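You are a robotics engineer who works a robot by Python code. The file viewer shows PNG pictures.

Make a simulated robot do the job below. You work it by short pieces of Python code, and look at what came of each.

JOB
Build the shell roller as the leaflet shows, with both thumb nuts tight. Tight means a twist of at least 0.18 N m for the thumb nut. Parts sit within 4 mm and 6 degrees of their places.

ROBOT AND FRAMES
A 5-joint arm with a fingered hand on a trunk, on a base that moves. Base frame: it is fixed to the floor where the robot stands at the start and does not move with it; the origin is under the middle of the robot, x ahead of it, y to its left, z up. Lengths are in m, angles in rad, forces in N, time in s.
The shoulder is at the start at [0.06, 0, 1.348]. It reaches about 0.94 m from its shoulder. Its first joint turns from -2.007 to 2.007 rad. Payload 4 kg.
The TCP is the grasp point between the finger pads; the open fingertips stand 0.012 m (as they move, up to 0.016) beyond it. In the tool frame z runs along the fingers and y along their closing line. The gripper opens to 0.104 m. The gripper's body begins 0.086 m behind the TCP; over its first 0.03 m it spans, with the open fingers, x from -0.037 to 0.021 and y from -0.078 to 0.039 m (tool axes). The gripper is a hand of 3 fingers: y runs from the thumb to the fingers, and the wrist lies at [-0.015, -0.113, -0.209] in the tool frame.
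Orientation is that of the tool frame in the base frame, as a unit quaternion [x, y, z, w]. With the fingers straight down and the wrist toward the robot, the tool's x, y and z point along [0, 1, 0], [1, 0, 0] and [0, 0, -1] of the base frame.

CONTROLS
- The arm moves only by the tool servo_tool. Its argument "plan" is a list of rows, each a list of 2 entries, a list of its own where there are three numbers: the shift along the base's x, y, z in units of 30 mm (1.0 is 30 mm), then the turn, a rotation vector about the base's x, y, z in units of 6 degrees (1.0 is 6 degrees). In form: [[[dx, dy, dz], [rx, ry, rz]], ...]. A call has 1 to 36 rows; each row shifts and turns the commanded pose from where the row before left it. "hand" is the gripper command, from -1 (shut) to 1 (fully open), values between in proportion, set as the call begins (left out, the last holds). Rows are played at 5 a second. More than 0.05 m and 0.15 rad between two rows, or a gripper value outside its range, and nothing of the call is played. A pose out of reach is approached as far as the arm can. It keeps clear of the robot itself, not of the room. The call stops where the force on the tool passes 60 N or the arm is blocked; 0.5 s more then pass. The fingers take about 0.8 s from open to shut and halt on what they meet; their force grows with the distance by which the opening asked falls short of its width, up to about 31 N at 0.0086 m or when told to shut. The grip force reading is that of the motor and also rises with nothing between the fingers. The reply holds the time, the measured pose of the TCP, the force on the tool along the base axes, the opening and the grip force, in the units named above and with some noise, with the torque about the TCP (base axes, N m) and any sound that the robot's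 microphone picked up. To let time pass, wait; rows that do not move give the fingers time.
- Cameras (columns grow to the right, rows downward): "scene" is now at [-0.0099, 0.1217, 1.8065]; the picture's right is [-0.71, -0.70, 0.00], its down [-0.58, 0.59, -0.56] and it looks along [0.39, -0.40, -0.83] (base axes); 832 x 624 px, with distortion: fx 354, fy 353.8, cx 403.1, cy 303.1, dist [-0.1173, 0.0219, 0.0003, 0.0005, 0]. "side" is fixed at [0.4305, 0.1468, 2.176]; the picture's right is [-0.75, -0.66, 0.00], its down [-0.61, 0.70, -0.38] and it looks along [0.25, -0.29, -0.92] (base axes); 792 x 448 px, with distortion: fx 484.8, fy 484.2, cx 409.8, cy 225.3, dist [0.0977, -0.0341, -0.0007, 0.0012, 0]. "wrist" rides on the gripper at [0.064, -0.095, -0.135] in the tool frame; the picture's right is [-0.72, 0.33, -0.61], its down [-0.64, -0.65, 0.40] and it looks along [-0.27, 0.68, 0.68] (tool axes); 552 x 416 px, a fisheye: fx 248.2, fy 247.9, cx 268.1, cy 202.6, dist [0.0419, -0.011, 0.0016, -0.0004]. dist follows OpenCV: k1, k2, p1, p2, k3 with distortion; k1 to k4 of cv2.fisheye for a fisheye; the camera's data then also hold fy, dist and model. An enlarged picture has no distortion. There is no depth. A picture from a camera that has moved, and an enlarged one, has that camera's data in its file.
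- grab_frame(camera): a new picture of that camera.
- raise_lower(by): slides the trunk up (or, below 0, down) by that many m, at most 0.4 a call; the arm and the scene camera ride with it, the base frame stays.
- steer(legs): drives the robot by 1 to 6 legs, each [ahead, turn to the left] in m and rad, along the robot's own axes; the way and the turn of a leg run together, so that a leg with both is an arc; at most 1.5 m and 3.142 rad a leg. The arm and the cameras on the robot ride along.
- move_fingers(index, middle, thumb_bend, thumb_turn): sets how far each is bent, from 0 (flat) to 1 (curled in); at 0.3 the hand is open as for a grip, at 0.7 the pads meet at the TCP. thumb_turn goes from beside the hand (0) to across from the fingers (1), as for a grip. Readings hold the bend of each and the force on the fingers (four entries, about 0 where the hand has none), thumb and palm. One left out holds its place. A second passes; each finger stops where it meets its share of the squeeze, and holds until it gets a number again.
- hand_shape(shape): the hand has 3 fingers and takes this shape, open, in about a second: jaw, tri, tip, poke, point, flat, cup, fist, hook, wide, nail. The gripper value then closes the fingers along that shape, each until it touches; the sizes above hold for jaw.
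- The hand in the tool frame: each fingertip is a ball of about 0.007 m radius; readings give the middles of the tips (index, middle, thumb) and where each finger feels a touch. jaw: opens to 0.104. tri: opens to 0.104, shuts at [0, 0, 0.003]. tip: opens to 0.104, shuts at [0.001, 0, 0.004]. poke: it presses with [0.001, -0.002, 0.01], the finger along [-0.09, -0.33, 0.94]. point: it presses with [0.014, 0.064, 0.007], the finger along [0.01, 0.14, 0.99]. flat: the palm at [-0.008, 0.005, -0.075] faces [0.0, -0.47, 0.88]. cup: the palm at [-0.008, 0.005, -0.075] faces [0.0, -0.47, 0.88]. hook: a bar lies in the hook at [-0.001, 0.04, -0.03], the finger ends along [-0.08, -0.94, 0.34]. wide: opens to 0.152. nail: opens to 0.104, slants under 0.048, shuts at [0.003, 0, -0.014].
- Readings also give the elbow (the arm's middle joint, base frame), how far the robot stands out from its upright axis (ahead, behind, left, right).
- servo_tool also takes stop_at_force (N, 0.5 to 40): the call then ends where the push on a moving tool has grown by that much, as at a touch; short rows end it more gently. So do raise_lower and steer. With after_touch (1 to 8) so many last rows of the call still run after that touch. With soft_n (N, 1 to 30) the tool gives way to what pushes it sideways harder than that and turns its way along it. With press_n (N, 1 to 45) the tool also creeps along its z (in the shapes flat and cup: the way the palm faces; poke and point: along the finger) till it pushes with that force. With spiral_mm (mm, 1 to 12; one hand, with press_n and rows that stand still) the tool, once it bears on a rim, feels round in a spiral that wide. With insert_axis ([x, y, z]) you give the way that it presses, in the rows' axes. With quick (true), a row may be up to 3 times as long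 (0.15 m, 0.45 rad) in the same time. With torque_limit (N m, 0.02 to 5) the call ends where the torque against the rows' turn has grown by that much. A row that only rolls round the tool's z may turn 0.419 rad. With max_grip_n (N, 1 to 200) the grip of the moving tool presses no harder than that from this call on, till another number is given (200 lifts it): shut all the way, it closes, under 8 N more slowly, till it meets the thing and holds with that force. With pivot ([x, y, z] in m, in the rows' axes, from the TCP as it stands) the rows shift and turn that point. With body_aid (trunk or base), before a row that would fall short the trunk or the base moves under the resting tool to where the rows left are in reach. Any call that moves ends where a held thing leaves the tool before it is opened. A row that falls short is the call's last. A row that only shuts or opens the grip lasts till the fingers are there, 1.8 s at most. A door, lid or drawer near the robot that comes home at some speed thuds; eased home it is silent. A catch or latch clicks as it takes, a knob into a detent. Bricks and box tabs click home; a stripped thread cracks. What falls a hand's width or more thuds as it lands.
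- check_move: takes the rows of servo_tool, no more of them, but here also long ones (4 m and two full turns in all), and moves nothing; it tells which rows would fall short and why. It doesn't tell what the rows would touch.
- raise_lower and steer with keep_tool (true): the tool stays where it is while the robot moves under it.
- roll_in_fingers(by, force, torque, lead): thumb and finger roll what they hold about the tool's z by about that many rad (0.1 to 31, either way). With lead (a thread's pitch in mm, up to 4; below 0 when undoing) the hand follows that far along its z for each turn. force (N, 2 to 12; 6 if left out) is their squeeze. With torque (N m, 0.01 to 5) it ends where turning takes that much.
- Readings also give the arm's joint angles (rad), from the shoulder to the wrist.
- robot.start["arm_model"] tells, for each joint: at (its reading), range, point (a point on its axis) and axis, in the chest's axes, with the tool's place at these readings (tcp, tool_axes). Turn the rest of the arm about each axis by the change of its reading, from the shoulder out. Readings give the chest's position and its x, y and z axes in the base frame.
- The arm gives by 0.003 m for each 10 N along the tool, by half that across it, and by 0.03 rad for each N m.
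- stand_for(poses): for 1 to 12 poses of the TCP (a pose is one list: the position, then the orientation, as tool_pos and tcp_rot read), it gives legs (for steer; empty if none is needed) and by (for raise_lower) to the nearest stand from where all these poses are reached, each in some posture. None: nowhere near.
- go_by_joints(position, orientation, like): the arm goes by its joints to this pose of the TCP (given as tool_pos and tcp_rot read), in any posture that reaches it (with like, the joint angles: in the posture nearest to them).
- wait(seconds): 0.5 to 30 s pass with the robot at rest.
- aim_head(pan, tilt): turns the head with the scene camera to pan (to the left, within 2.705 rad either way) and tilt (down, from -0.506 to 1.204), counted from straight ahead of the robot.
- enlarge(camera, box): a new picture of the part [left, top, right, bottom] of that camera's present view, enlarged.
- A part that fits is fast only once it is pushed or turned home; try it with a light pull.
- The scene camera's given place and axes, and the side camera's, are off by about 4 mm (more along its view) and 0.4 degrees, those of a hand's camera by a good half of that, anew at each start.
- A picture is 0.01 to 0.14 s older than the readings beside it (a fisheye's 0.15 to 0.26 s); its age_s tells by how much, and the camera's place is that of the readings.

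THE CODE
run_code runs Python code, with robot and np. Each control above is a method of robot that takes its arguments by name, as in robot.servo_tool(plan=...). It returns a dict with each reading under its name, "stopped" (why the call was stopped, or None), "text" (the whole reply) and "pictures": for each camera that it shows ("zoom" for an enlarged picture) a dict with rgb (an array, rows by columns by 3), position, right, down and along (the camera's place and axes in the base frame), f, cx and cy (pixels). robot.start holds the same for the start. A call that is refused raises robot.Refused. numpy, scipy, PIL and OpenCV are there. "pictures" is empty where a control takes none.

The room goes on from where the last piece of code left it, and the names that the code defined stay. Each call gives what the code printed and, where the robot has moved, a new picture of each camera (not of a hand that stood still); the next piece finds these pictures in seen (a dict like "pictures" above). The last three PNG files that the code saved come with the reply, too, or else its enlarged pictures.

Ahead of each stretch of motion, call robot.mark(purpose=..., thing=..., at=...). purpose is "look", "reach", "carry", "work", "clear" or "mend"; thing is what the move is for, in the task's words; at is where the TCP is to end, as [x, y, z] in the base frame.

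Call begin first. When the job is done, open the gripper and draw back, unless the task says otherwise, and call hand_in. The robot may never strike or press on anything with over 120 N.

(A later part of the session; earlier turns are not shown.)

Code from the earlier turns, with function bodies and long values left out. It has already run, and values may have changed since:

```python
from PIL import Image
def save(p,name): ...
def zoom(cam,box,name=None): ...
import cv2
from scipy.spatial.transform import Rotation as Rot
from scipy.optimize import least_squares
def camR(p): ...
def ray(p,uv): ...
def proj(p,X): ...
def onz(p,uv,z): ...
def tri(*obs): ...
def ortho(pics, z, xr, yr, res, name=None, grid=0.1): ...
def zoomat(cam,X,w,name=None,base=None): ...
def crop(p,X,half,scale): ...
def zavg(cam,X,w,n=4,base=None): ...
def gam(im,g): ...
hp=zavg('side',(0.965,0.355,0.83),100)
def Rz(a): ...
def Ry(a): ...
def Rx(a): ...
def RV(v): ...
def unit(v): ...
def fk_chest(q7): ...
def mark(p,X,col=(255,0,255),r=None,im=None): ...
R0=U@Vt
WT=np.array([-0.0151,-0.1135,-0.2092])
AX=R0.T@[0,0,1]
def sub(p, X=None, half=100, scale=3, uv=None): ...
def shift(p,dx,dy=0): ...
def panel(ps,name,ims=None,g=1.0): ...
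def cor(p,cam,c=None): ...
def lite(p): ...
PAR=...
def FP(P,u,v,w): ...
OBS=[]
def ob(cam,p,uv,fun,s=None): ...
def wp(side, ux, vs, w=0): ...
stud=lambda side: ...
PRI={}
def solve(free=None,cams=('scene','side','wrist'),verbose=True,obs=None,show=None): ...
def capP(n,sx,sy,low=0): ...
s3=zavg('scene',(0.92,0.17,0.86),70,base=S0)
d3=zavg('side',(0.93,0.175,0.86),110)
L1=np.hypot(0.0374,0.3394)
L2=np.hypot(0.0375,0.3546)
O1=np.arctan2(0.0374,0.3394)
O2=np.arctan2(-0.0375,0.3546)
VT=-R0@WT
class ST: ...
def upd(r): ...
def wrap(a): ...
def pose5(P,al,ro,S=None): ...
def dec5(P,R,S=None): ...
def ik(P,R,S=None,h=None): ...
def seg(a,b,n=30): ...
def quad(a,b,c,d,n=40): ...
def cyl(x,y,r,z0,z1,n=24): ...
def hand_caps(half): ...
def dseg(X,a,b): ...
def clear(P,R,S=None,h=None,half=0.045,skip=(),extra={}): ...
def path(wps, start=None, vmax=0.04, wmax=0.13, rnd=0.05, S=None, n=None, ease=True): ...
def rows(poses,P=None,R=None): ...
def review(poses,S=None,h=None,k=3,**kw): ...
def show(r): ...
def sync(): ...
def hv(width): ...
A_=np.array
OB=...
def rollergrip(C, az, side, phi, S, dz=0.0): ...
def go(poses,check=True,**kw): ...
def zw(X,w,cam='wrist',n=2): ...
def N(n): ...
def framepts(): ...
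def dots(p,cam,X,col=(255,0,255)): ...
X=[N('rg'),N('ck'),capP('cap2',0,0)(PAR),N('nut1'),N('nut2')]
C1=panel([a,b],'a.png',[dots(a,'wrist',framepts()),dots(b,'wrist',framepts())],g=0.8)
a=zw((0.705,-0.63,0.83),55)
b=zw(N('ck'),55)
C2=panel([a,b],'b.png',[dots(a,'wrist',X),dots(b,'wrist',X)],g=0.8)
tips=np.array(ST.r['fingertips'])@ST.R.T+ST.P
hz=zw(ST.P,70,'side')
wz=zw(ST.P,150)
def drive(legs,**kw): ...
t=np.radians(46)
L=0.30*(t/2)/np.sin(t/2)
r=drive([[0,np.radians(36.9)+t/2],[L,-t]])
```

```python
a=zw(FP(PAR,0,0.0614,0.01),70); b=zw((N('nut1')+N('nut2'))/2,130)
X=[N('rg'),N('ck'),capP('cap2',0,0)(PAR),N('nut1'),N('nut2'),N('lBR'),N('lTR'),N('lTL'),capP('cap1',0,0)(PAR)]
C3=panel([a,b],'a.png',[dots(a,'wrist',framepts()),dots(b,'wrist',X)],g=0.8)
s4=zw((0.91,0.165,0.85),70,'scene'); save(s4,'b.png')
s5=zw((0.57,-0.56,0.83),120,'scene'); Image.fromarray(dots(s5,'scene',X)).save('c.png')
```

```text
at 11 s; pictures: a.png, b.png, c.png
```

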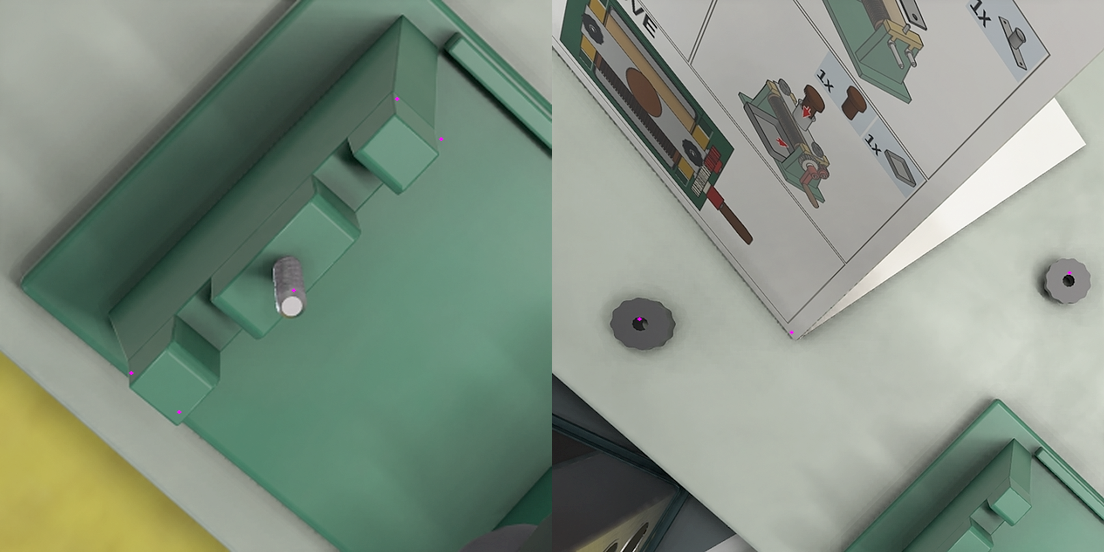

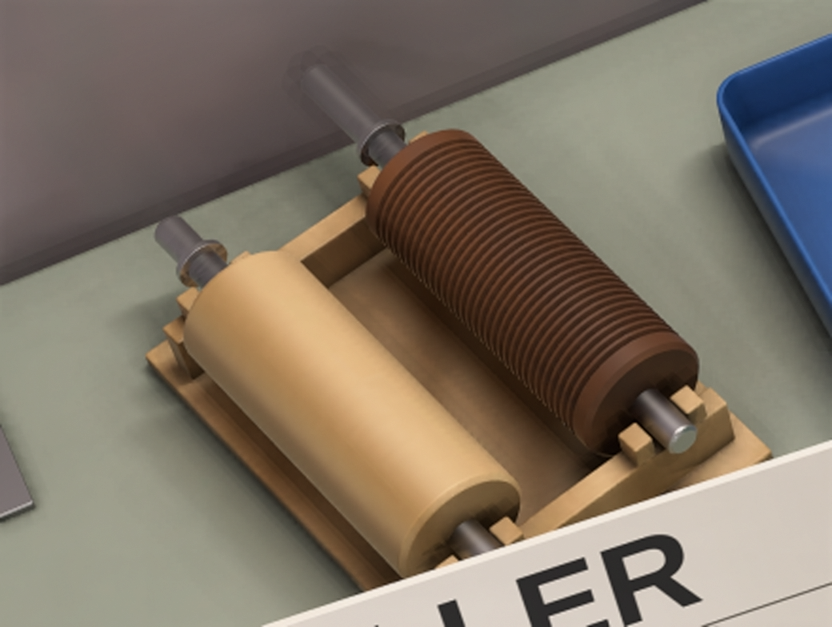

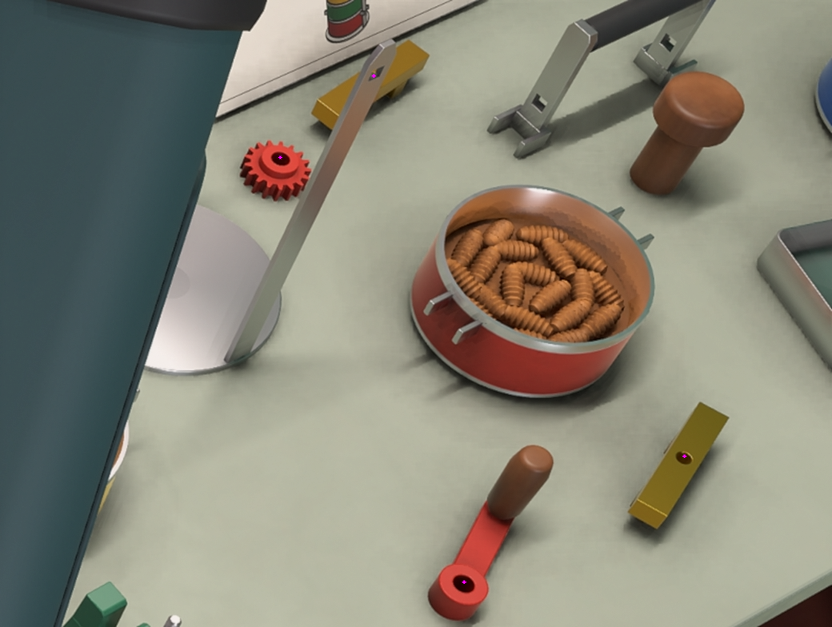

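```python
for k,uv in {('+Xo',1,0):(396,113),('+Xo',-1,0):(439,153),('-Xo',1,0):(131,386),('-Xo',-1,0):(178,425),'s':(291,306)}.items(): ob('wrist',C3[0],uv,stud(1) if k=='s' else wp(1,*k),2.5)
ob('wrist',C3[1],(641,324),'nut2',1.5); ob('wrist',C3[1],(1069,281),'nut1',1.5)
for n,uv in {'rg':(281,159),'ck':(464,583),'ckh':(536,459)}.items(): ob('scene',s5,uv,n,1.5)
for k,uv in {(0,0,0):(684,458),(1,1,0):(633,502),(-1,1,0):(664,516),(1,-1,0):(701,402),(-1,-1,0):(729,417)}.items(): ob('scene',s5,uv,capP('cap1',*k),1.5)
for k,uv in {(1,-1,0):(411,40),(-1,-1,0):(429,57)}.items(): ob('scene',s5,uv,capP('cap2',*k),1.5)
PAR.update({'rp.x':0.897,'rp.y':0.197,'rr.x':0.907,'rr.y':0.135,'rl.z':0.85,'rl.a':0.185,'rl.k':0.071,'rl.f1':0.089,'rl.f2':0.105})
def RP(n,s):
    return lambda P:np.array([P[n+'.x'],P[n+'.y'],P['rl.z']])+(P[s] if isinstance(s,str) else s)*np.array([np.cos(P['rl.a']),np.sin(P['rl.a']),0])
for cam,p,L in [('scene',s4,[('rr',-0.070,(683,438)),('rr','rl.k',(381,143)),('rp','rl.k',(201,262))]),
                ('side',d3,[('rr',-0.070,(657,281)),('rp',-0.070,(563,421)),('rr','rl.k',(367,102)),('rp','rl.k',(272,236))])]:
    for n,s,uv in L: ob(cam,p,uv,RP(n,s),2)
ob('side',d3,(235,215),RP('rp','rl.f1'),3); ob('side',d3,(298,63),RP('rr','rl.f2'),3); ob('scene',s4,(169,229),RP('rp','rl.f1'),3)
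for n,L in {'cr1':[('scene',s4,(147,356)),('side',d3,(245,299)),('scene',s3,(225,406))],'cr2':[('scene',s4,(773,455)),('side',d3,(716,253))],
 'hph2':[('side',hp,(553,100)),('scene',s3,(61,535))],'hpc1':[('side',hp,(612,120)),('scene',s4,(34,503))],'hpc2':[('side',hp,(545,40)),('scene',s3,(77,474))]}.items():
    for cam,p,uv in L: ob(cam,p,uv,n,2)
PRI['cr']=lambda P:(P['cr1.z']-P['cr2.z'])/0.0003
PRI['hp']=lambda P:(P['hpc1.z']-P['hpc2.z'])/0.0003
PRI['hp2']=lambda P:(P['hpc1.z']-P['hph2.z'])/0.0003
solve()
def circ(C,ax,r,n=48):
    ax=unit(ax); e1=unit(np.cross(ax,[0.3,0.2,1.0] if abs(ax[2])<0.9 else [1,0,0])); e2=np.cross(ax,e1)
    t=np.linspace(0,2*np.pi,n+1); return np.array(C)+r*(np.cos(t)[:,None]*e1+np.sin(t)[:,None]*e2)
def draw(p,cam,polys,col=(0,255,255),im=None):
    im=p['rgb'].copy() if im is None else im; q=cor(p,cam)
    for X in polys:
        uv=np.atleast_2d(proj(q,X))
        if np.abs(uv).max()<20000: cv2.polylines(im,[(uv*16).round().astype(np.int32)],False,col,1,cv2.LINE_AA,4)
    return im
RB=0.021; HB=0.053
def rollerpolys(C,u,f):
    return [circ(C+s*u,u,r) for s,r in ((-0.07,0.005),(-HB,RB),(HB,RB),(0.071,0.0075),(f,0.005))]
u=np.array([np.cos(PAR['rl.a']),np.sin(PAR['rl.a']),0])
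pol=rollerpolys(RP('rp',0)(PAR),u,PAR['rl.f1'])+rollerpolys(RP('rr',0)(PAR),u,PAR['rl.f2'])
Image.fromarray(draw(s4,'scene',pol)).save('a.png'); Image.fromarray(draw(d3,'side',pol)).save('b.png')
```

```text
rms 1.0 worst [(143, 'scene', [633.0, 502.0], np.float64(3.2)), (9, 'scene', [410.0, 497.0], np.float64(3.0)), (5, 'scene', [199.0, 283.0], np.float64(2.2)), (73, 'side', [1076.0, 222.0], np.float64(2.2))]
fx=0.4623(0.7) fy=-0.1826(1.6) fz=0.9327(1.4) fa=-0.0367(1.2) Ys=0.0608(0.1) T=0.0066(0.0) Xo=0.0395(0.1) Xa=0.0289(0.1) Xb=0.0141(0.1) Hs=0.0299(0.3) Dp=0.0215(0.4) Xc=0.0271(0.2) Xd=0.0158(0.2) cap1.x=0.4250(1.0) cap1.y=-0.6045(2.0) cap1.a=0.3108(4.9) cap2.x=0.7023(1.1) cap2.y=-0.6663(2.2) cap2.a=0.0689(3.0) Lc=0.0396(0.1) Wc=0.0077(0.1) Tc=0.0118(0.3) rg.x=0.6899(1.1) rg.y=-0.5835(2.1) rg.z=0.8339(1.4) ck.x=0.4343(1.0) ck.y=-0.4575(1.9) ck.z=0.8366(1.6) ckh.x=0.4574(1.1) ckh.y=-0.5129(2.0) ckh.z=0.8747(1.6) lTL.x=0.7100(1.8) lTL.y=0.3825(1.8) lTL.z=1.0874(2.6) lTR.x=0.6288(1.6) lTR.y=-0.0264(1.9) lTR.z=1.0874(2.6) lBR.x=0.4826(1.6) lBR.y=0.0030(1.9) lBR.z=0.8284(4.8) nut2.x=0.4422(0.9) nut2.y=0.0554(1.6) nut2.z=0.8365(2.1) nut1.x=0.6047(1.1) nut1.y=-0.0804(1.9) nut1.z=0.8366(2.1) rp.x=0.8899(1.5) rp.y=0.1957(1.9) rr.x=0.9012(1.5) rr.y=0.1349(1.9) rl.z=0.8525(2.6) rl.a=0.1852(3.7) rl.k=0.0700(0.7) rl.f1=0.0866(1.1) rl.f2=0.1030(1.4) cr1.x=0.9582(1.8) cr1.y=0.2329(1.9) cr1.z=0.8256(2.6) cr2.x=0.8311(1.4) cr2.y=0.0985(1.9) cr2.z=0.8256(2.6) hph2.x=0.9513(1.9) hph2.y=0.2889(1.9) hph2.z=0.8238(2.6) hpc1.x=0.9304(1.6) hpc1.y=0.2797(1.9) hpc1.z=0.8238(2.6) hpc2.x=0.9692(1.9) hpc2.y=0.2763(1.9) hpc2.z=0.8238(2.6)
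scene [ 1.1799 -0.4357  1.3642 -4.6174  0.4023 -0.3499]
side [ 8.0399  2.0672 -0.4246 -2.1763 -0.5537  5.2633]
wrist [ 1.4758 -0.9727 -4.5034 -0.0882  4.7254 -3.1745]
at 11 s; pictures: a.png, b.png
```

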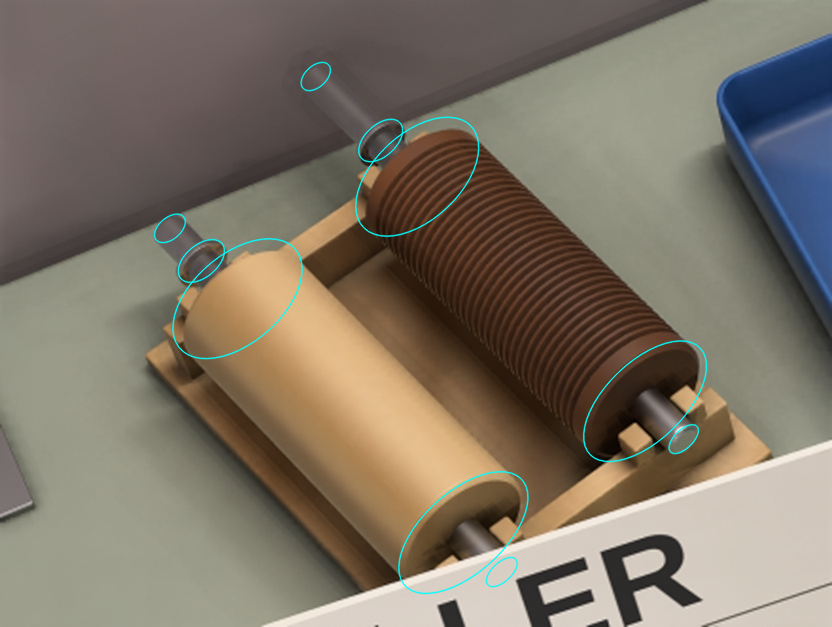

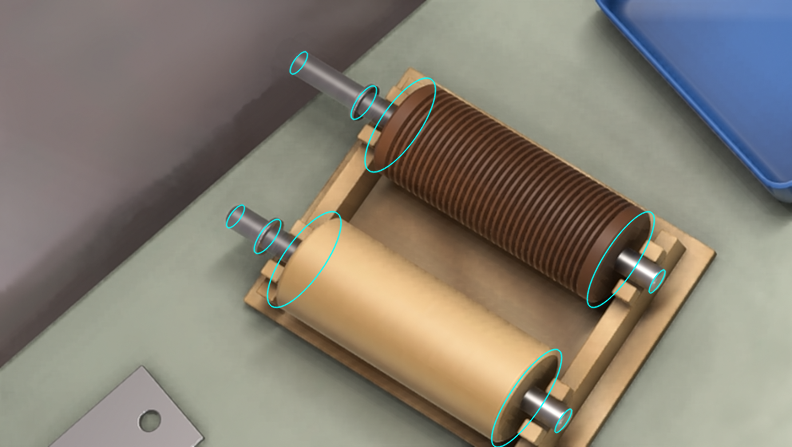

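```python
RB=0.020; HB=0.0515
r=drive([[0,np.radians(-70)-ST.h]],keep_tool=True); print(r['chest axes'])
r=upd(robot.aim_head(pan=0.62,tilt=1.1)); show(r); print(r['chest axes'],r['chest position'])
```

```text
t 23.2 stop None P [ 0.5333 -0.106   1.1467] dP mm [0. 0. 0.] dR deg [0. 0. 0.] F [-0.1, 0.1, -0.4] T [0.04, 0.0, -0.03] w 0.0586 gf 0.1 ff [0.1, 0.0, 0.1, 0.1, 0.0, 0.0]
base [ 0.2421  0.1766 -1.202 ] chest [0.2545 0.1728 1.3508] head -68.80 deg S [0.2762 0.1169 1.3489] q [-0.525  0.335  0.     2.21   0.     0.593 -0.719]
[[0.3617, -0.9323, -0.0048], [0.9323, 0.3617, -0.0081], [0.0093, -0.0015, 1.0]]
t 25.1 stop None P [ 0.5332 -0.1063  1.1466] dP mm [-0.1 -0.3 -0.1] dR deg [0. 0. 0.] F [-1.0, -0.1, -0.1] T [0.0, -0.01, -0.02] w 0.0586 gf 0.0 ff [0.0, 0.1, 0.1, 0.0, 0.0, 0.0]
[[0.3616, -0.9323, -0.005], [0.9323, 0.3616, -0.008], [0.0093, -0.0018, 1.0]] [0.2544, 0.1725, 1.3508]
at 25 s; pictures: scene, wrist, side
```

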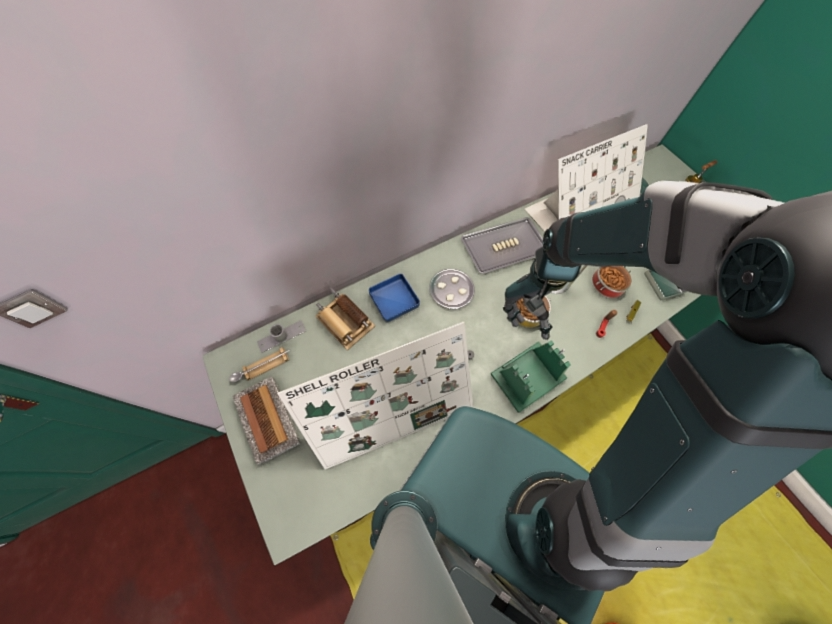

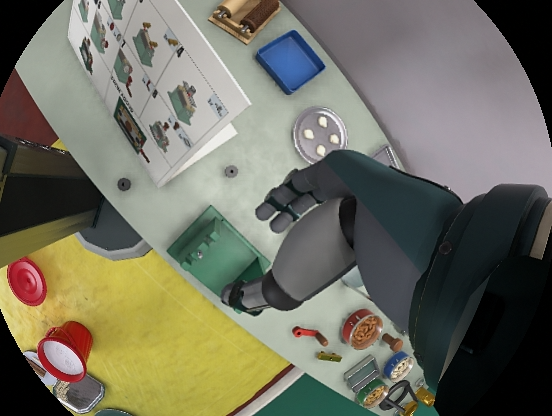

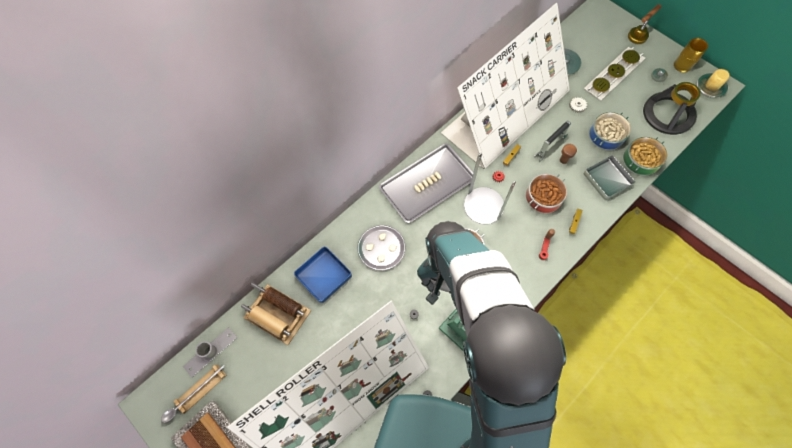

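```python
src2='''
def upd(r):
    ST.r=r; ST.P=np.array(r['tool_pos']); ST.R=Rot.from_quat(r['tcp_rot']).as_matrix()
    ST.b=np.array(r['robot x, y, heading']); ST.c=np.array(r['chest position']); A=np.array(r['chest axes']).T
    U,_,Vt=np.linalg.svd(A); A=U@Vt
    ST.h=np.arctan2(A[1,0]-A[0,1],A[0,0]+A[1,1]); ST.T=A@Rz(-ST.h); ST.S=ST.c+A@[0.06,0,-0.0019]; ST.q=np.array(r['joint angles'])
    return r
def ST_(S): return (ST.S,ST.T) if S is None else (S,np.eye(3))
def pose5(P,al,ro,S=None):
    S,T=ST_(S)
    M=Ry(al)@Rz(ro); v=M@VT; d=T.T@(np.array(P)-S)
    psi=np.arctan2(d[1],d[0])-np.arcsin(v[1]/np.hypot(d[0],d[1]))
    return T@Rz(psi)@M@R0
def dec5(P,R,S=None):
    S,T=ST_(S)
    d=T.T@(np.array(P)+R@WT-S); R=T.T@R; psi=np.arctan2(d[1],d[0]); a=Rz(-psi)@R@AX
    al=np.arctan2(a[0],a[2])%(2*np.pi); M=Ry(-al)@Rz(-psi)@R@R0.T
    return psi,al,np.arctan2(M[1,0]-M[0,1],M[0,0]+M[1,1]),np.arcsin(a[1])
def ik(P,R,S=None,h=None):
    psi,al,ro,err=dec5(P,R,S); S,T=ST_(S); h=ST.h if h is None else h
    W=np.array(P)+R@WT; d=T.T@(W-S); r=np.hypot(d[0],d[1]); D=np.linalg.norm(d)
    c=(D*D-L1*L1-L2*L2)/(2*L1*L2); e=np.arccos(np.clip(c,-1,1))
    th=np.arctan2(r,d[2])-np.arctan2(L2*np.sin(e),L1+L2*np.cos(e))
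    q2=th-O1; q4=e+O1-O2
    E=S+T@Rz(psi)@np.array([L1*np.sin(th),0,L1*np.cos(th)])
    return np.array([wrap(h-psi),q2,q4,al-q2-q4,ro]),E,W,D,err
def clear(P,R,S=None,h=None,half=0.045,skip=(),extra={}):
    q,E,W,D,err=ik(P,R,S,h); S=ST_(S)[0]
    C={k:(P+R@np.array(a),P+R@np.array(b),r) for k,(a,b,r) in {**hand_caps(half),**extra}.items()}
    C['fore']=(E,W,0.05); C['upper']=(S,E,0.07)
    out=[]
    for o,X in OB.items():
        if o in skip: continue
        out.append(min((round(dseg(X,a,b)-r,3),o,k) for k,(a,b,r) in C.items()))
    if 'table' not in skip: out.append(min((round(min(a[2],b[2])-r-ZT,3),'table',k) for k,(a,b,r) in C.items()))
    return [(float(a),b,c) for a,b,c in sorted(out)]
def W5(P,R,S=None): return (np.array(P,float),)+dec5(P,R,S)[1:3]
'''
exec(src2); ZT=0.8195
for k in OB: OB[k]=OB[k]+[-0.007,0.0 if k in ('leaflet','wall') else 0.006,0.006]
def frameOB(): OB['frame']=np.concatenate([quad(FP(PAR,-0.055,v,-0.105),FP(PAR,0.055,v,-0.105),FP(PAR,0.04,v,0),FP(PAR,-0.04,v,0),16) for v in (-0.068,-0.055,0.055,0.068)]+[seg(FP(PAR,0,v,0),FP(PAR,0,v,0.03),6) for v in (-0.0614,0.0614)])
frameOB()
upd(ST.r); sync(); print(ik(ST.P,ST.R),ST.q)
f6=zw(FP(PAR,0,0,-0.03),110,'scene'); Image.fromarray(dots(f6,'scene',framepts())).save('a.png')
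s6=zw((0.9,0.165,0.85),75,'scene'); pol=rollerpolys(RP('rp',0)(PAR),u,PAR['rl.f1'])+rollerpolys(RP('rr',0)(PAR),u,PAR['rl.f2'])
Image.fromarray(draw(s6,'scene',pol,im=dots(s6,'scene',[N('cr1'),N('cr2')]))).save('b.png')
h6=zw((0.955,0.35,0.84),65,'scene'); Image.fromarray(dots(h6,'scene',[N('hph2'),N('hpc1'),N('hpc2')])).save('c.png')
```

```text
(array([-0.5236,  0.335 ,  2.2085,  0.5954, -0.7201]), array([0.3934, 0.024 , 1.6556]), array([ 0.5706, -0.1201,  1.3817]), np.float64(0.3792870064938662), np.float64(0.0008606334415978652)) [-0.525  0.335  0.     2.21   0.     0.593 -0.719]
at 25 s; pictures: a.png, b.png, c.png
```

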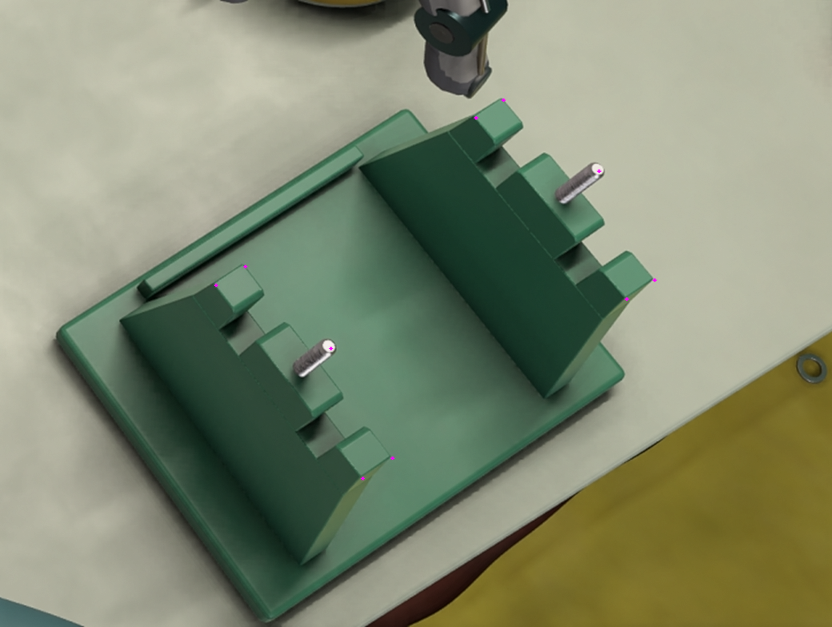

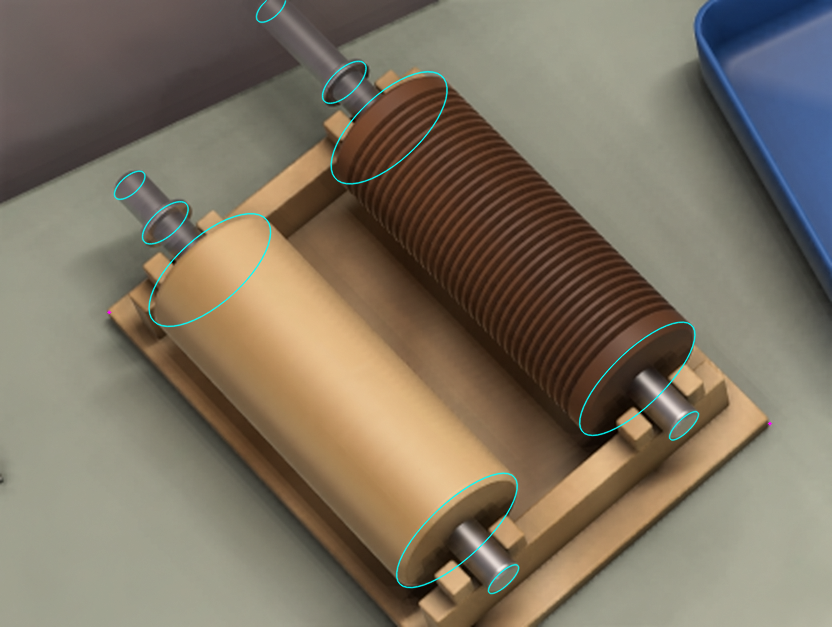

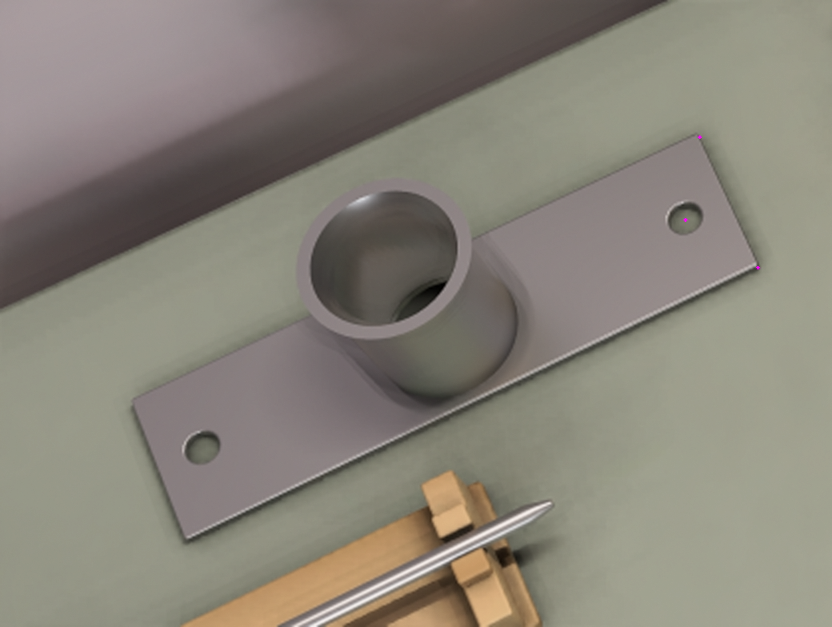

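```python
ob('scene',f6,(329,347),stud(1),1.5); ob('scene',f6,(598,170),stud(-1),1.5)
for n,uv in {'hph2':(685,217),'hpc1':(758,266),'hpc2':(699,135),'hph1':(202,446),'hpt':(384,259)}.items(): ob('scene',h6,uv,n,2)
ob('side',hp,(265,353),'hph1',2); ob('side',hp,(359,205),'hpt',2)
PRI['hp3']=lambda P:(P['hph1.z']-P['hph2.z'])/0.0003
PRI['hp4']=lambda P:(P['hpt.x']-(P['hph1.x']+P['hph2.x'])/2)/0.0002
PRI['hp5']=lambda P:(P['hpt.y']-(P['hph1.y']+P['hph2.y'])/2)/0.0002
PRI['hp6']=lambda P:(np.hypot(P['hph1.x']-P['hph2.x'],P['hph1.y']-P['hph2.y'])-2*P['Ys'])/0.0002
for n,s,uv in [('rr',-0.070,(683,425)),('rp',-0.070,(503,578)),('rr','rl.k',(345,81)),('rp','rl.k',(166,222))]: ob('scene',s6,uv,RP(n,s),2)
ob('scene',s6,(109,312),'cr1',2); ob('scene',s6,(769,423),'cr2',2)
solve(show=['fx','fy','fz','fa','Ys','rp','rr','rl','hph1','hph2','hpt','cr1'])
Pg,Rg,t=rollergrip(RP('rp',0)(PAR),PAR['rl.a'],1,np.radians(14),None,0.004); print(Pg,t,ik(Pg,Rg)[0],ik(Pg,Rg)[3])
g=W5(Pg,Rg); Ppre=Pg-0.035*Rg[:,2]
ps=path([(A_([0.72,0.02,1.17]),g[1]+0.1,-1.2),(A_([0.87,0.21,1.02]),g[1],g[2]),(Ppre,g[1],g[2])],rnd=0.08)
review(ps,half=0.035); print(robot.check_move(plan=rows(ps))['text'])
```

```text
rms 0.97 worst [(143, 'scene', [633.0, 502.0], np.float64(3.2)), (9, 'scene', [410.0, 497.0], np.float64(3.0)), (138, 'wrist', [1069.0, 281.0], np.float64(2.2)), (5, 'scene', [199.0, 283.0], np.float64(2.2))]
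fx=0.4621(0.6) fy=-0.1834(1.2) fz=0.9320(1.0) fa=-0.0373(0.8) Ys=0.0608(0.1) rp.x=0.8903(1.1) rp.y=0.1948(1.2) rr.x=0.9017(1.1) rr.y=0.1339(1.2) rl.z=0.8510(1.7) rl.a=0.1838(2.6) rl.k=0.0706(0.5) rl.f1=0.0870(1.0) rl.f2=0.1033(1.4) cr1.x=0.9583(1.3) cr1.y=0.2321(1.3) cr1.z=0.8251(1.7) hph2.x=0.9517(1.1) hph2.y=0.2882(1.2) hph2.z=0.8232(1.7) hph1.x=0.9611(1.1) hph1.y=0.4095(1.2) hph1.z=0.8233(1.7) hpt.x=0.9564(1.1) hpt.y=0.3489(1.2) hpt.z=0.8696(2.0)
scene [ 1.6561 -0.2338  1.3993 -4.4492  0.659   0.0122]
side [ 8.0673  1.487  -0.2248 -2.286  -0.069   5.8934]
wrist [ 1.6562 -0.4995 -3.8212 -0.2898  5.0517 -2.7516]
[0.8866 0.1962 0.8536] 37.597269112769446 [-1.3879  1.4405  1.0691  0.4288 -1.7163] 0.6353908994328473
22 rows; clear [(0.025, 'table', 'f1t', 21), (0.032, 'leaflet', 'f1t', 4), (0.12, 'wall', 'thumb', 20)]
 q min [-1.42  0.33  1.19  0.4  -1.72  0.38] max [-0.55  1.34  2.2   0.65 -0.74  0.62]
every row is in reach
fingertips at the last pose, as now bent (base frame): [[0.863, 0.241, 0.856], [0.878, 0.247, 0.86], [0.882, 0.186, 0.903]]
at 25 s; pictures: scene, wrist, side
```

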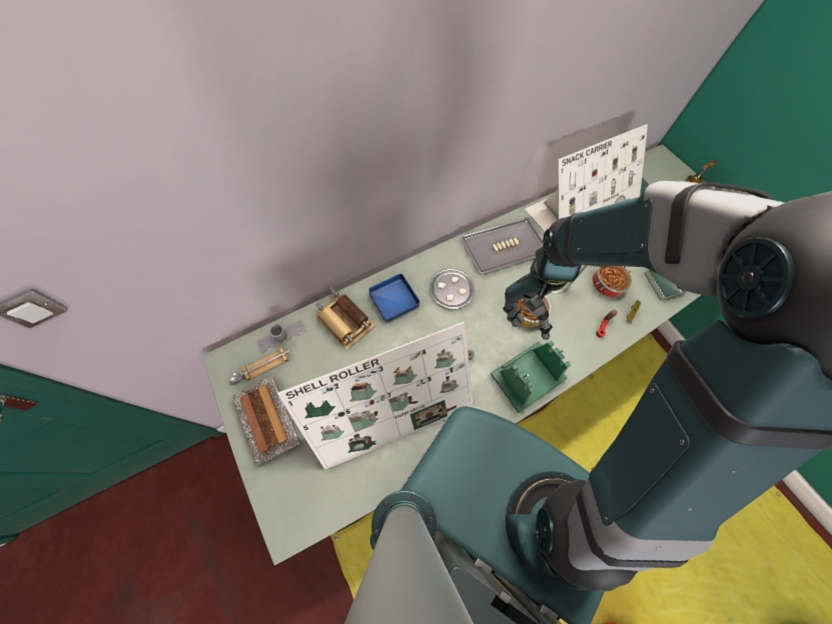

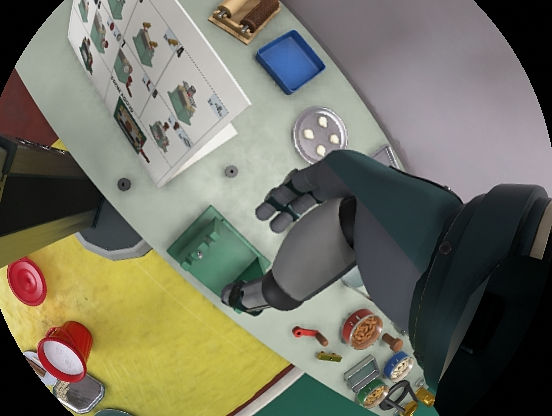

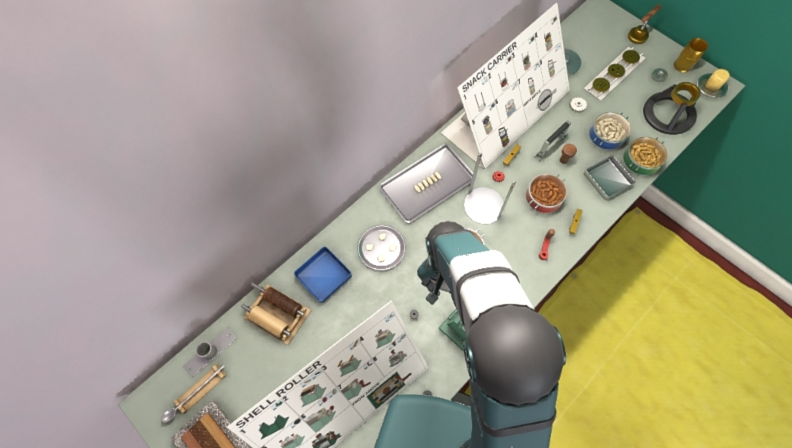

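```python
ZT=0.819
Ppre=Pg-0.04*Rg[:,2]
ps=path([(A_([0.72,0.01,1.18]),g[1]+0.1,-1.2),(A_([0.87,0.215,1.02]),g[1],g[2]),(Ppre,g[1],g[2])],rnd=0.08)
robot.mark(purpose='reach',thing='plain roller',at=Pg.tolist())
r=go(ps,hand=hv(0.052)); print(r['chest axes'],r['chest position'],r['fingertips'])
u=np.array([np.cos(PAR['rl.a']),np.sin(PAR['rl.a']),0])
pol=rollerpolys(RP('rp',0)(PAR),u,PAR['rl.f1'])+rollerpolys(RP('rr',0)(PAR),u,PAR['rl.f2'])
w7=zw(RP('rp',0)(PAR),230); Image.fromarray(draw(w7,'wrist',pol)).save('a.png')
```

```text
t 30.7 stop None P [0.8697 0.2207 0.8894] dP mm [-3.1  3.   5. ] dR deg [ 0.13  0.   -0.16] F [-0.6, -0.4, 0.7] T [0.02, -0.02, -0.01] w 0.0517 gf 0.1 ff [0.0, 0.0, 0.0, 0.1, 0.0, 0.1]
{"joints allow a turn about the tool's z of": [0.0, 0.0]}
[[0.3617, -0.9323, -0.005], [0.9323, 0.3617, -0.0082], [0.0095, -0.0017, 1.0]] [0.2547, 0.1726, 1.3508] [[0.0052, 0.0338, 0.0043], [-0.0117, 0.0331, 0.0042], [-0.0007, -0.0335, 0.0028]]
at 31 s; pictures: scene, wrist, side, a.png
```

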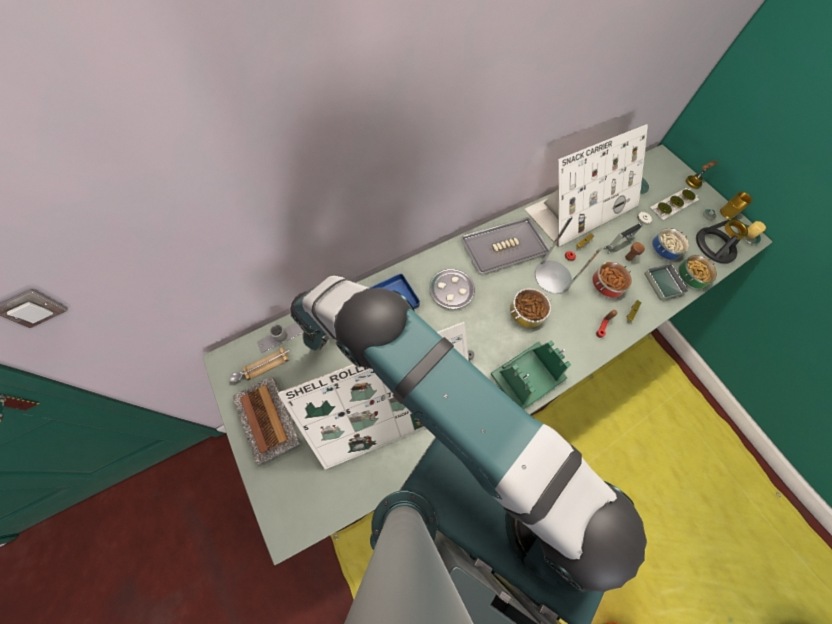

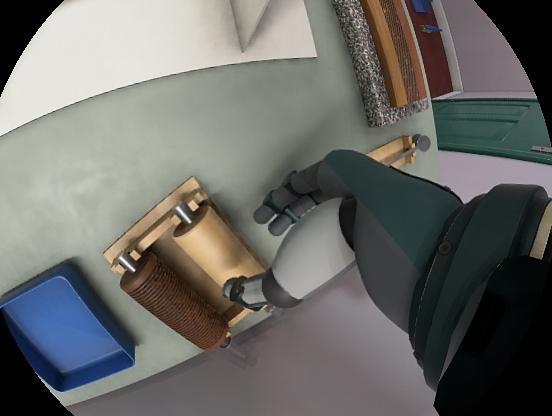

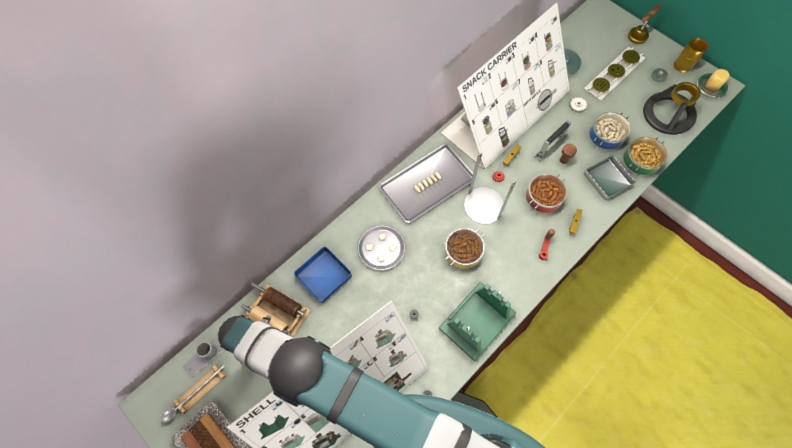

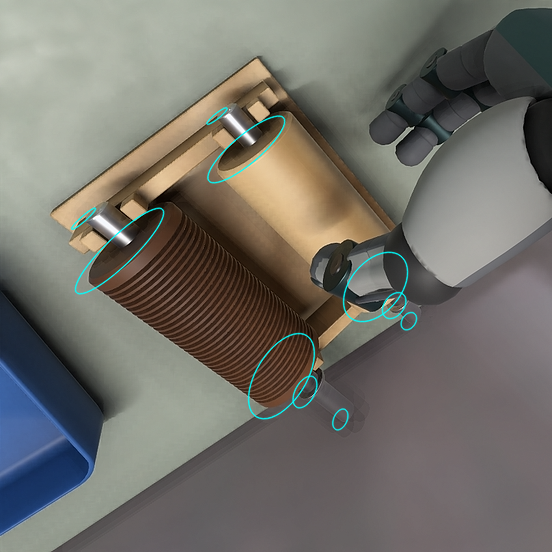

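```python
r=upd(robot.wait(seconds=0.5)); show(r); print(r['joint angles'],ik(ST.P,ST.R)[0],ik(ST.cP,ST.cR)[0])
w7=zw(RP('rp',0)(PAR),230); Image.fromarray(draw(w7,'wrist',pol)).save('a.png')
print(robot.check_move(plan=[[[0,0,0],[0,0,0]]])['text']); print(np.array(r['fingertips'])@ST.R.T+ST.P)
```

```text
t 31.2 stop None P [0.8697 0.2207 0.8893] dP mm [-3.1  3.   4.9] dR deg [ 0.13  0.   -0.16] F [0.3, 1.0, -0.4] T [-0.01, -0.01, -0.02] w 0.0517 gf 0.1 ff [0.1, 0.0, 0.1, 0.0, 0.0, 0.1]
{'mean force': [0.01, 0.5, 0.19]}
[-1.431, 1.316, 0.0, 1.23, 0.0, 0.391, -1.709] [-1.4326  1.3105  1.2352  0.3919 -1.7076] [-1.4269  1.3289  1.2113  0.3978 -1.7164]
every row is in reach
fingertips at the last pose, as now bent (base frame): [[0.862, 0.24, 0.862], [0.877, 0.246, 0.865], [0.879, 0.191, 0.904]]
[[0.8607 0.2428 0.8644]
 [0.8762 0.2483 0.8682]
 [0.8772 0.1935 0.9076]]
at 31 s; pictures: scene, wrist, side, a.png
```

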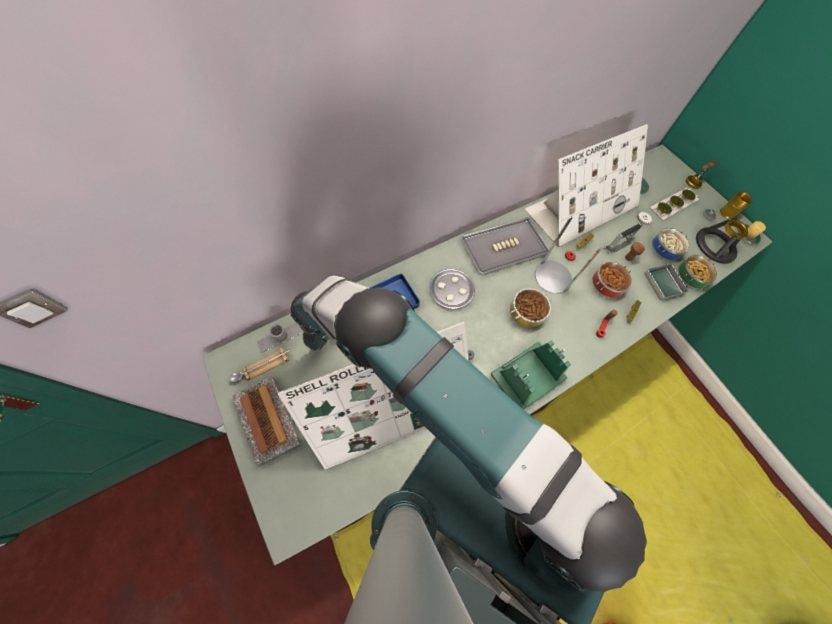

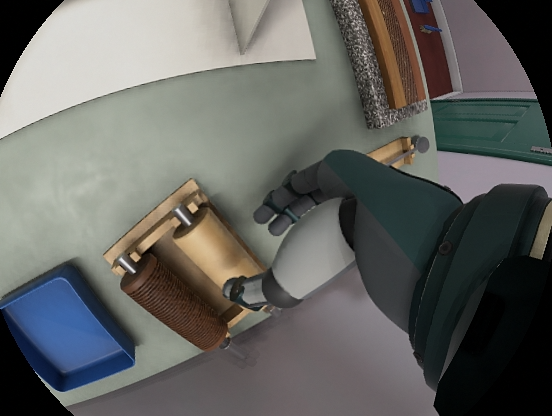

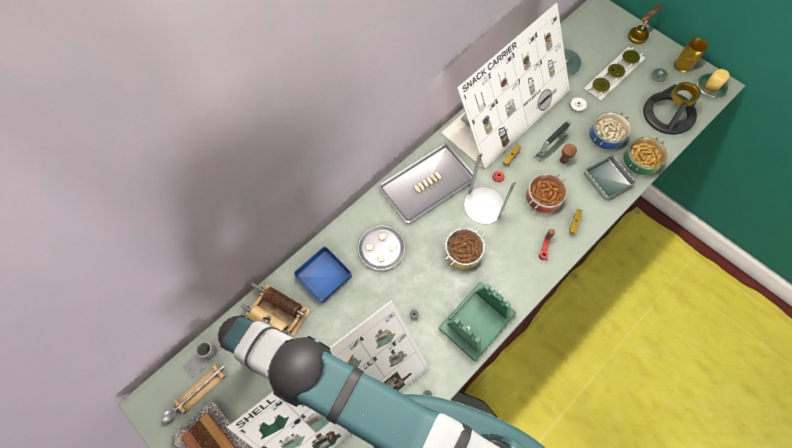

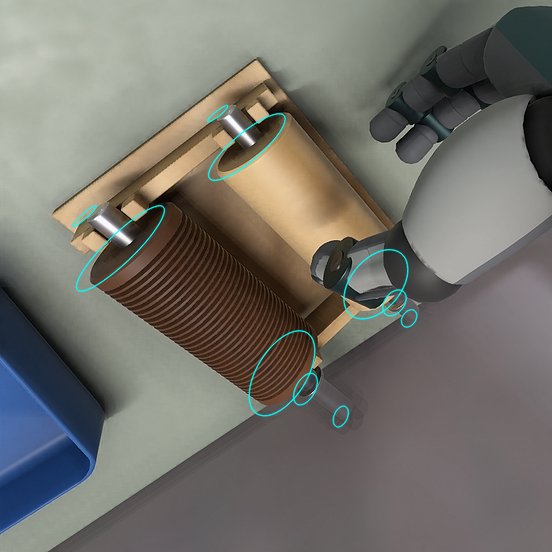

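```python
a=zw(RP('rr',-0.06)(PAR),75); b=zw(RP('rp',-0.06)(PAR),75); c=zw(RP('rr',0.075)(PAR),75)
C4=panel([a,b],'a.png',[draw(a,'wrist',pol,im=dots(a,'wrist',[N('cr2')])),draw(b,'wrist',pol)],g=0.8)
d_=zw(ST.P,150); tips=np.array(ST.r['fingertips'])@ST.R.T+ST.P
C5=panel([c,d_],'b.png',[draw(c,'wrist',pol),mark(cor(d_,'wrist'),tips,r=0.008)],g=0.6)
print(lite(a))
e=zw(ST.P+[0,0.02,0],60,'scene'); f=zw(ST.P,70,'side')
panel([e],'c.png',[mark(cor(e,'scene'),tips,r=0.008)],g=0.6);
```

```text
{'position': array([0.7784, 0.1946, 1.0379]), 'right': array([0.377 , 0.8297, 0.4117]), 'down': array([ 0.8473, -0.4884,  0.2084]), 'along': array([ 0.374 ,  0.2703, -0.8871]), 'f': 1152.5, 'cx': 1079.9, 'cy': -90.5, 'age_s': 0.212}
at 31 s; pictures: a.png, b.png, c.png
```

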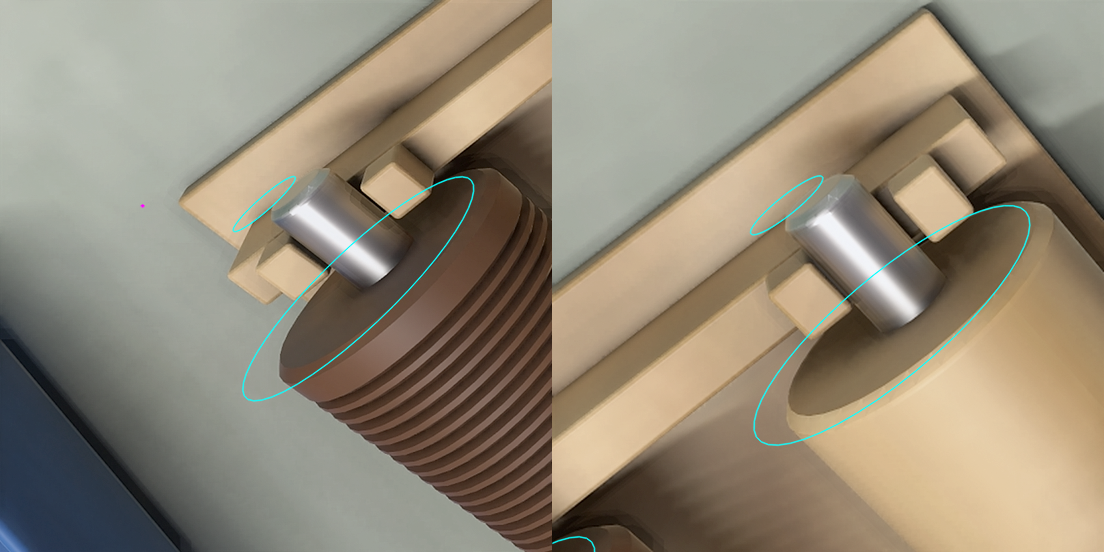

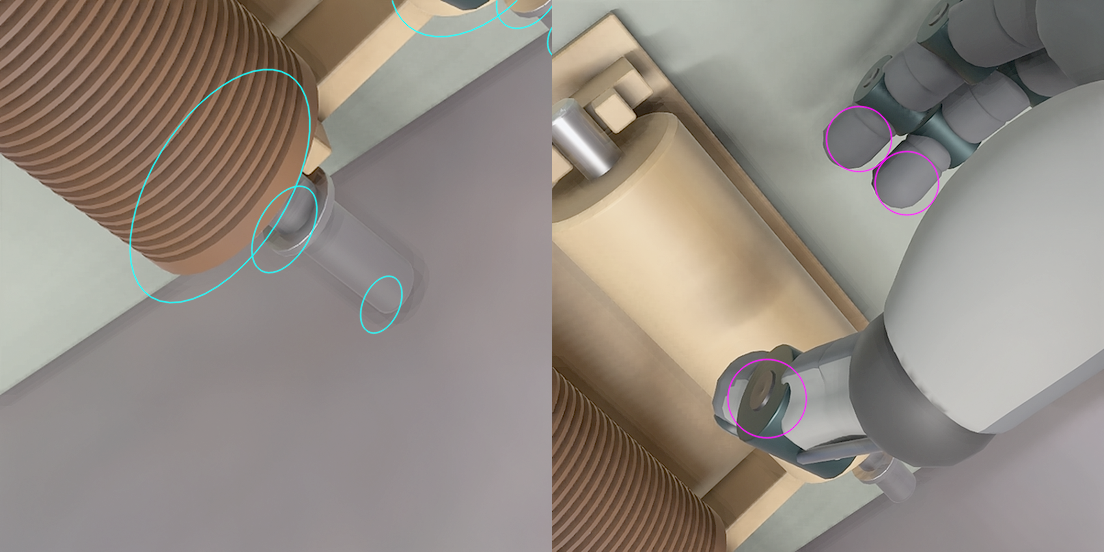

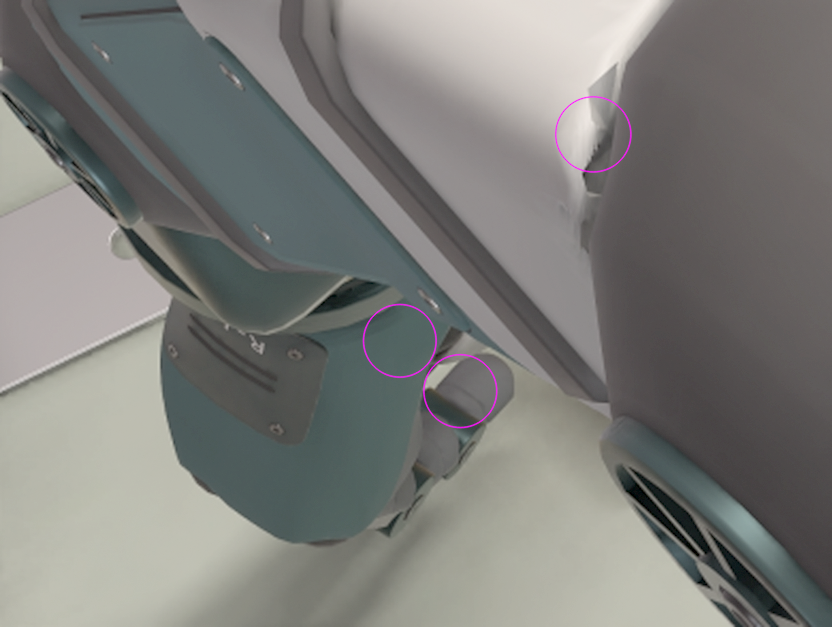

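```python
def fitshift(L,rot=False,sig=0.003):
    # L: (cam,pic,uv,X); finds the true camera's shift (world) for hand pictures
    def res(x):
        r=[]
        for cam,p,uv,X in L:
            q=cor(p,cam); q['position']=q['position']+x[:3]
            if rot:
                Rr=RV(x[3:]); q['right'],q['down'],q['along']=[Rr@q[k] for k in('right','down','along')]
            r.append((proj(q,X)-uv)/2.5)
        if rot: r.append(x[3:]/sig)
        return np.concatenate(r)
    s=least_squares(res,np.zeros(6 if rot else 3),x_scale=0.001); print('shift mm',(s.x*1000).round(1),'res',(s.fun[:2*len(L)]*2.5).round(0)); return s.x
L=[('wrist',C4[0],(298,190),RP('rr',-0.07)(PAR)),('wrist',C4[1],(817,196),RP('rp',-0.07)(PAR)),('wrist',C4[0],(180,202),N('cr2')),('wrist',C5[0],(299,211),RP('rr','rl.k')(PAR))]
fitshift(L); fitshift(L,True)
def fkw(r):
    A=np.array(r['chest axes']).T; p,R,_=fk_chest(r['joint angles']); return A@p+r['chest position'],A@R
p,R=fkw(ST.r); print('FK-reading',(p-ST.P)*1000,np.degrees(Rot.from_matrix(R@ST.R.T).as_rotvec()))
print(ST.r['elbow'],np.array(ST.r['chest axes']).T@fk_chest(ST.r['joint angles'])[2][3]+ST.c)
```

```text
shift mm [-1.9 -3.3  2.9] res [ 0.  2.  3.  3. -4. -6. -0. -1.]
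shift mm [-1.4 -3.2  3.2  0.7  2.2 -2.1] res [ 1.  3.  1.  3. -3. -6.  1. -1.]
FK-reading [ 0.6518 -0.9356 -1.9875] [-0.0432 -0.0438 -0.0098]
[0.5941, 0.1964, 1.3977] [0.6058 0.1938 1.3949]
at 31 s; pictures: none, as the robot has not moved
```

```python
sync()
bias=A_([1.9,3.3,-1.5])/1000
Pg,Rg,t=rollergrip(RP('rp',0)(PAR)+bias,PAR['rl.a'],1,np.radians(14),None,0.004); g=W5(Pg,Rg)
ps=path([(Pg-0.025*Rg[:,2],g[1],g[2]),g],vmax=0.006,rnd=0.01,ease=False)
r=go(ps,stop_at_force=4)
print(r['fingertips'])
w8=zw(ST.P,150); 
pol=rollerpolys(RP('rp',0)(PAR)+bias,u,PAR['rl.f1'])+rollerpolys(RP('rr',0)(PAR)+bias,u,PAR['rl.f2'])
w9=zw(ST.P,260)
panel([w8,w9],'a.png',[w8['rgb'],draw(w9,'wrist',pol)],g=0.7);
```

```text
t 33.6 stop stopped in row 8: the force on the tool changed by as much as was asked; the commanded pose now lies on the row's line, as far along as the tool got P [0.8863 0.2024 0.8547] dP mm [-2.2  2.9  2.6] dR deg [-0.06  0.41  0.44] F [-0.8, -0.8, -0.7] T [0.01, 0.02, -0.01] w 0.0517 gf 0.0 ff [0.0, 0.1, 0.1, 0.0, 0.0, 0.1]
{"joints allow a turn about the tool's z of": [0.0, 0.0], 'stopped in row 8': "the force on the tool changed by as much as was asked; the commanded pose now lies on the row's line, as far along as the tool got"}
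[[0.0052, 0.0338, 0.0043], [-0.0117, 0.0331, 0.0042], [-0.0007, -0.0335, 0.0028]]
at 34 s; pictures: scene, wrist, side, a.png
```

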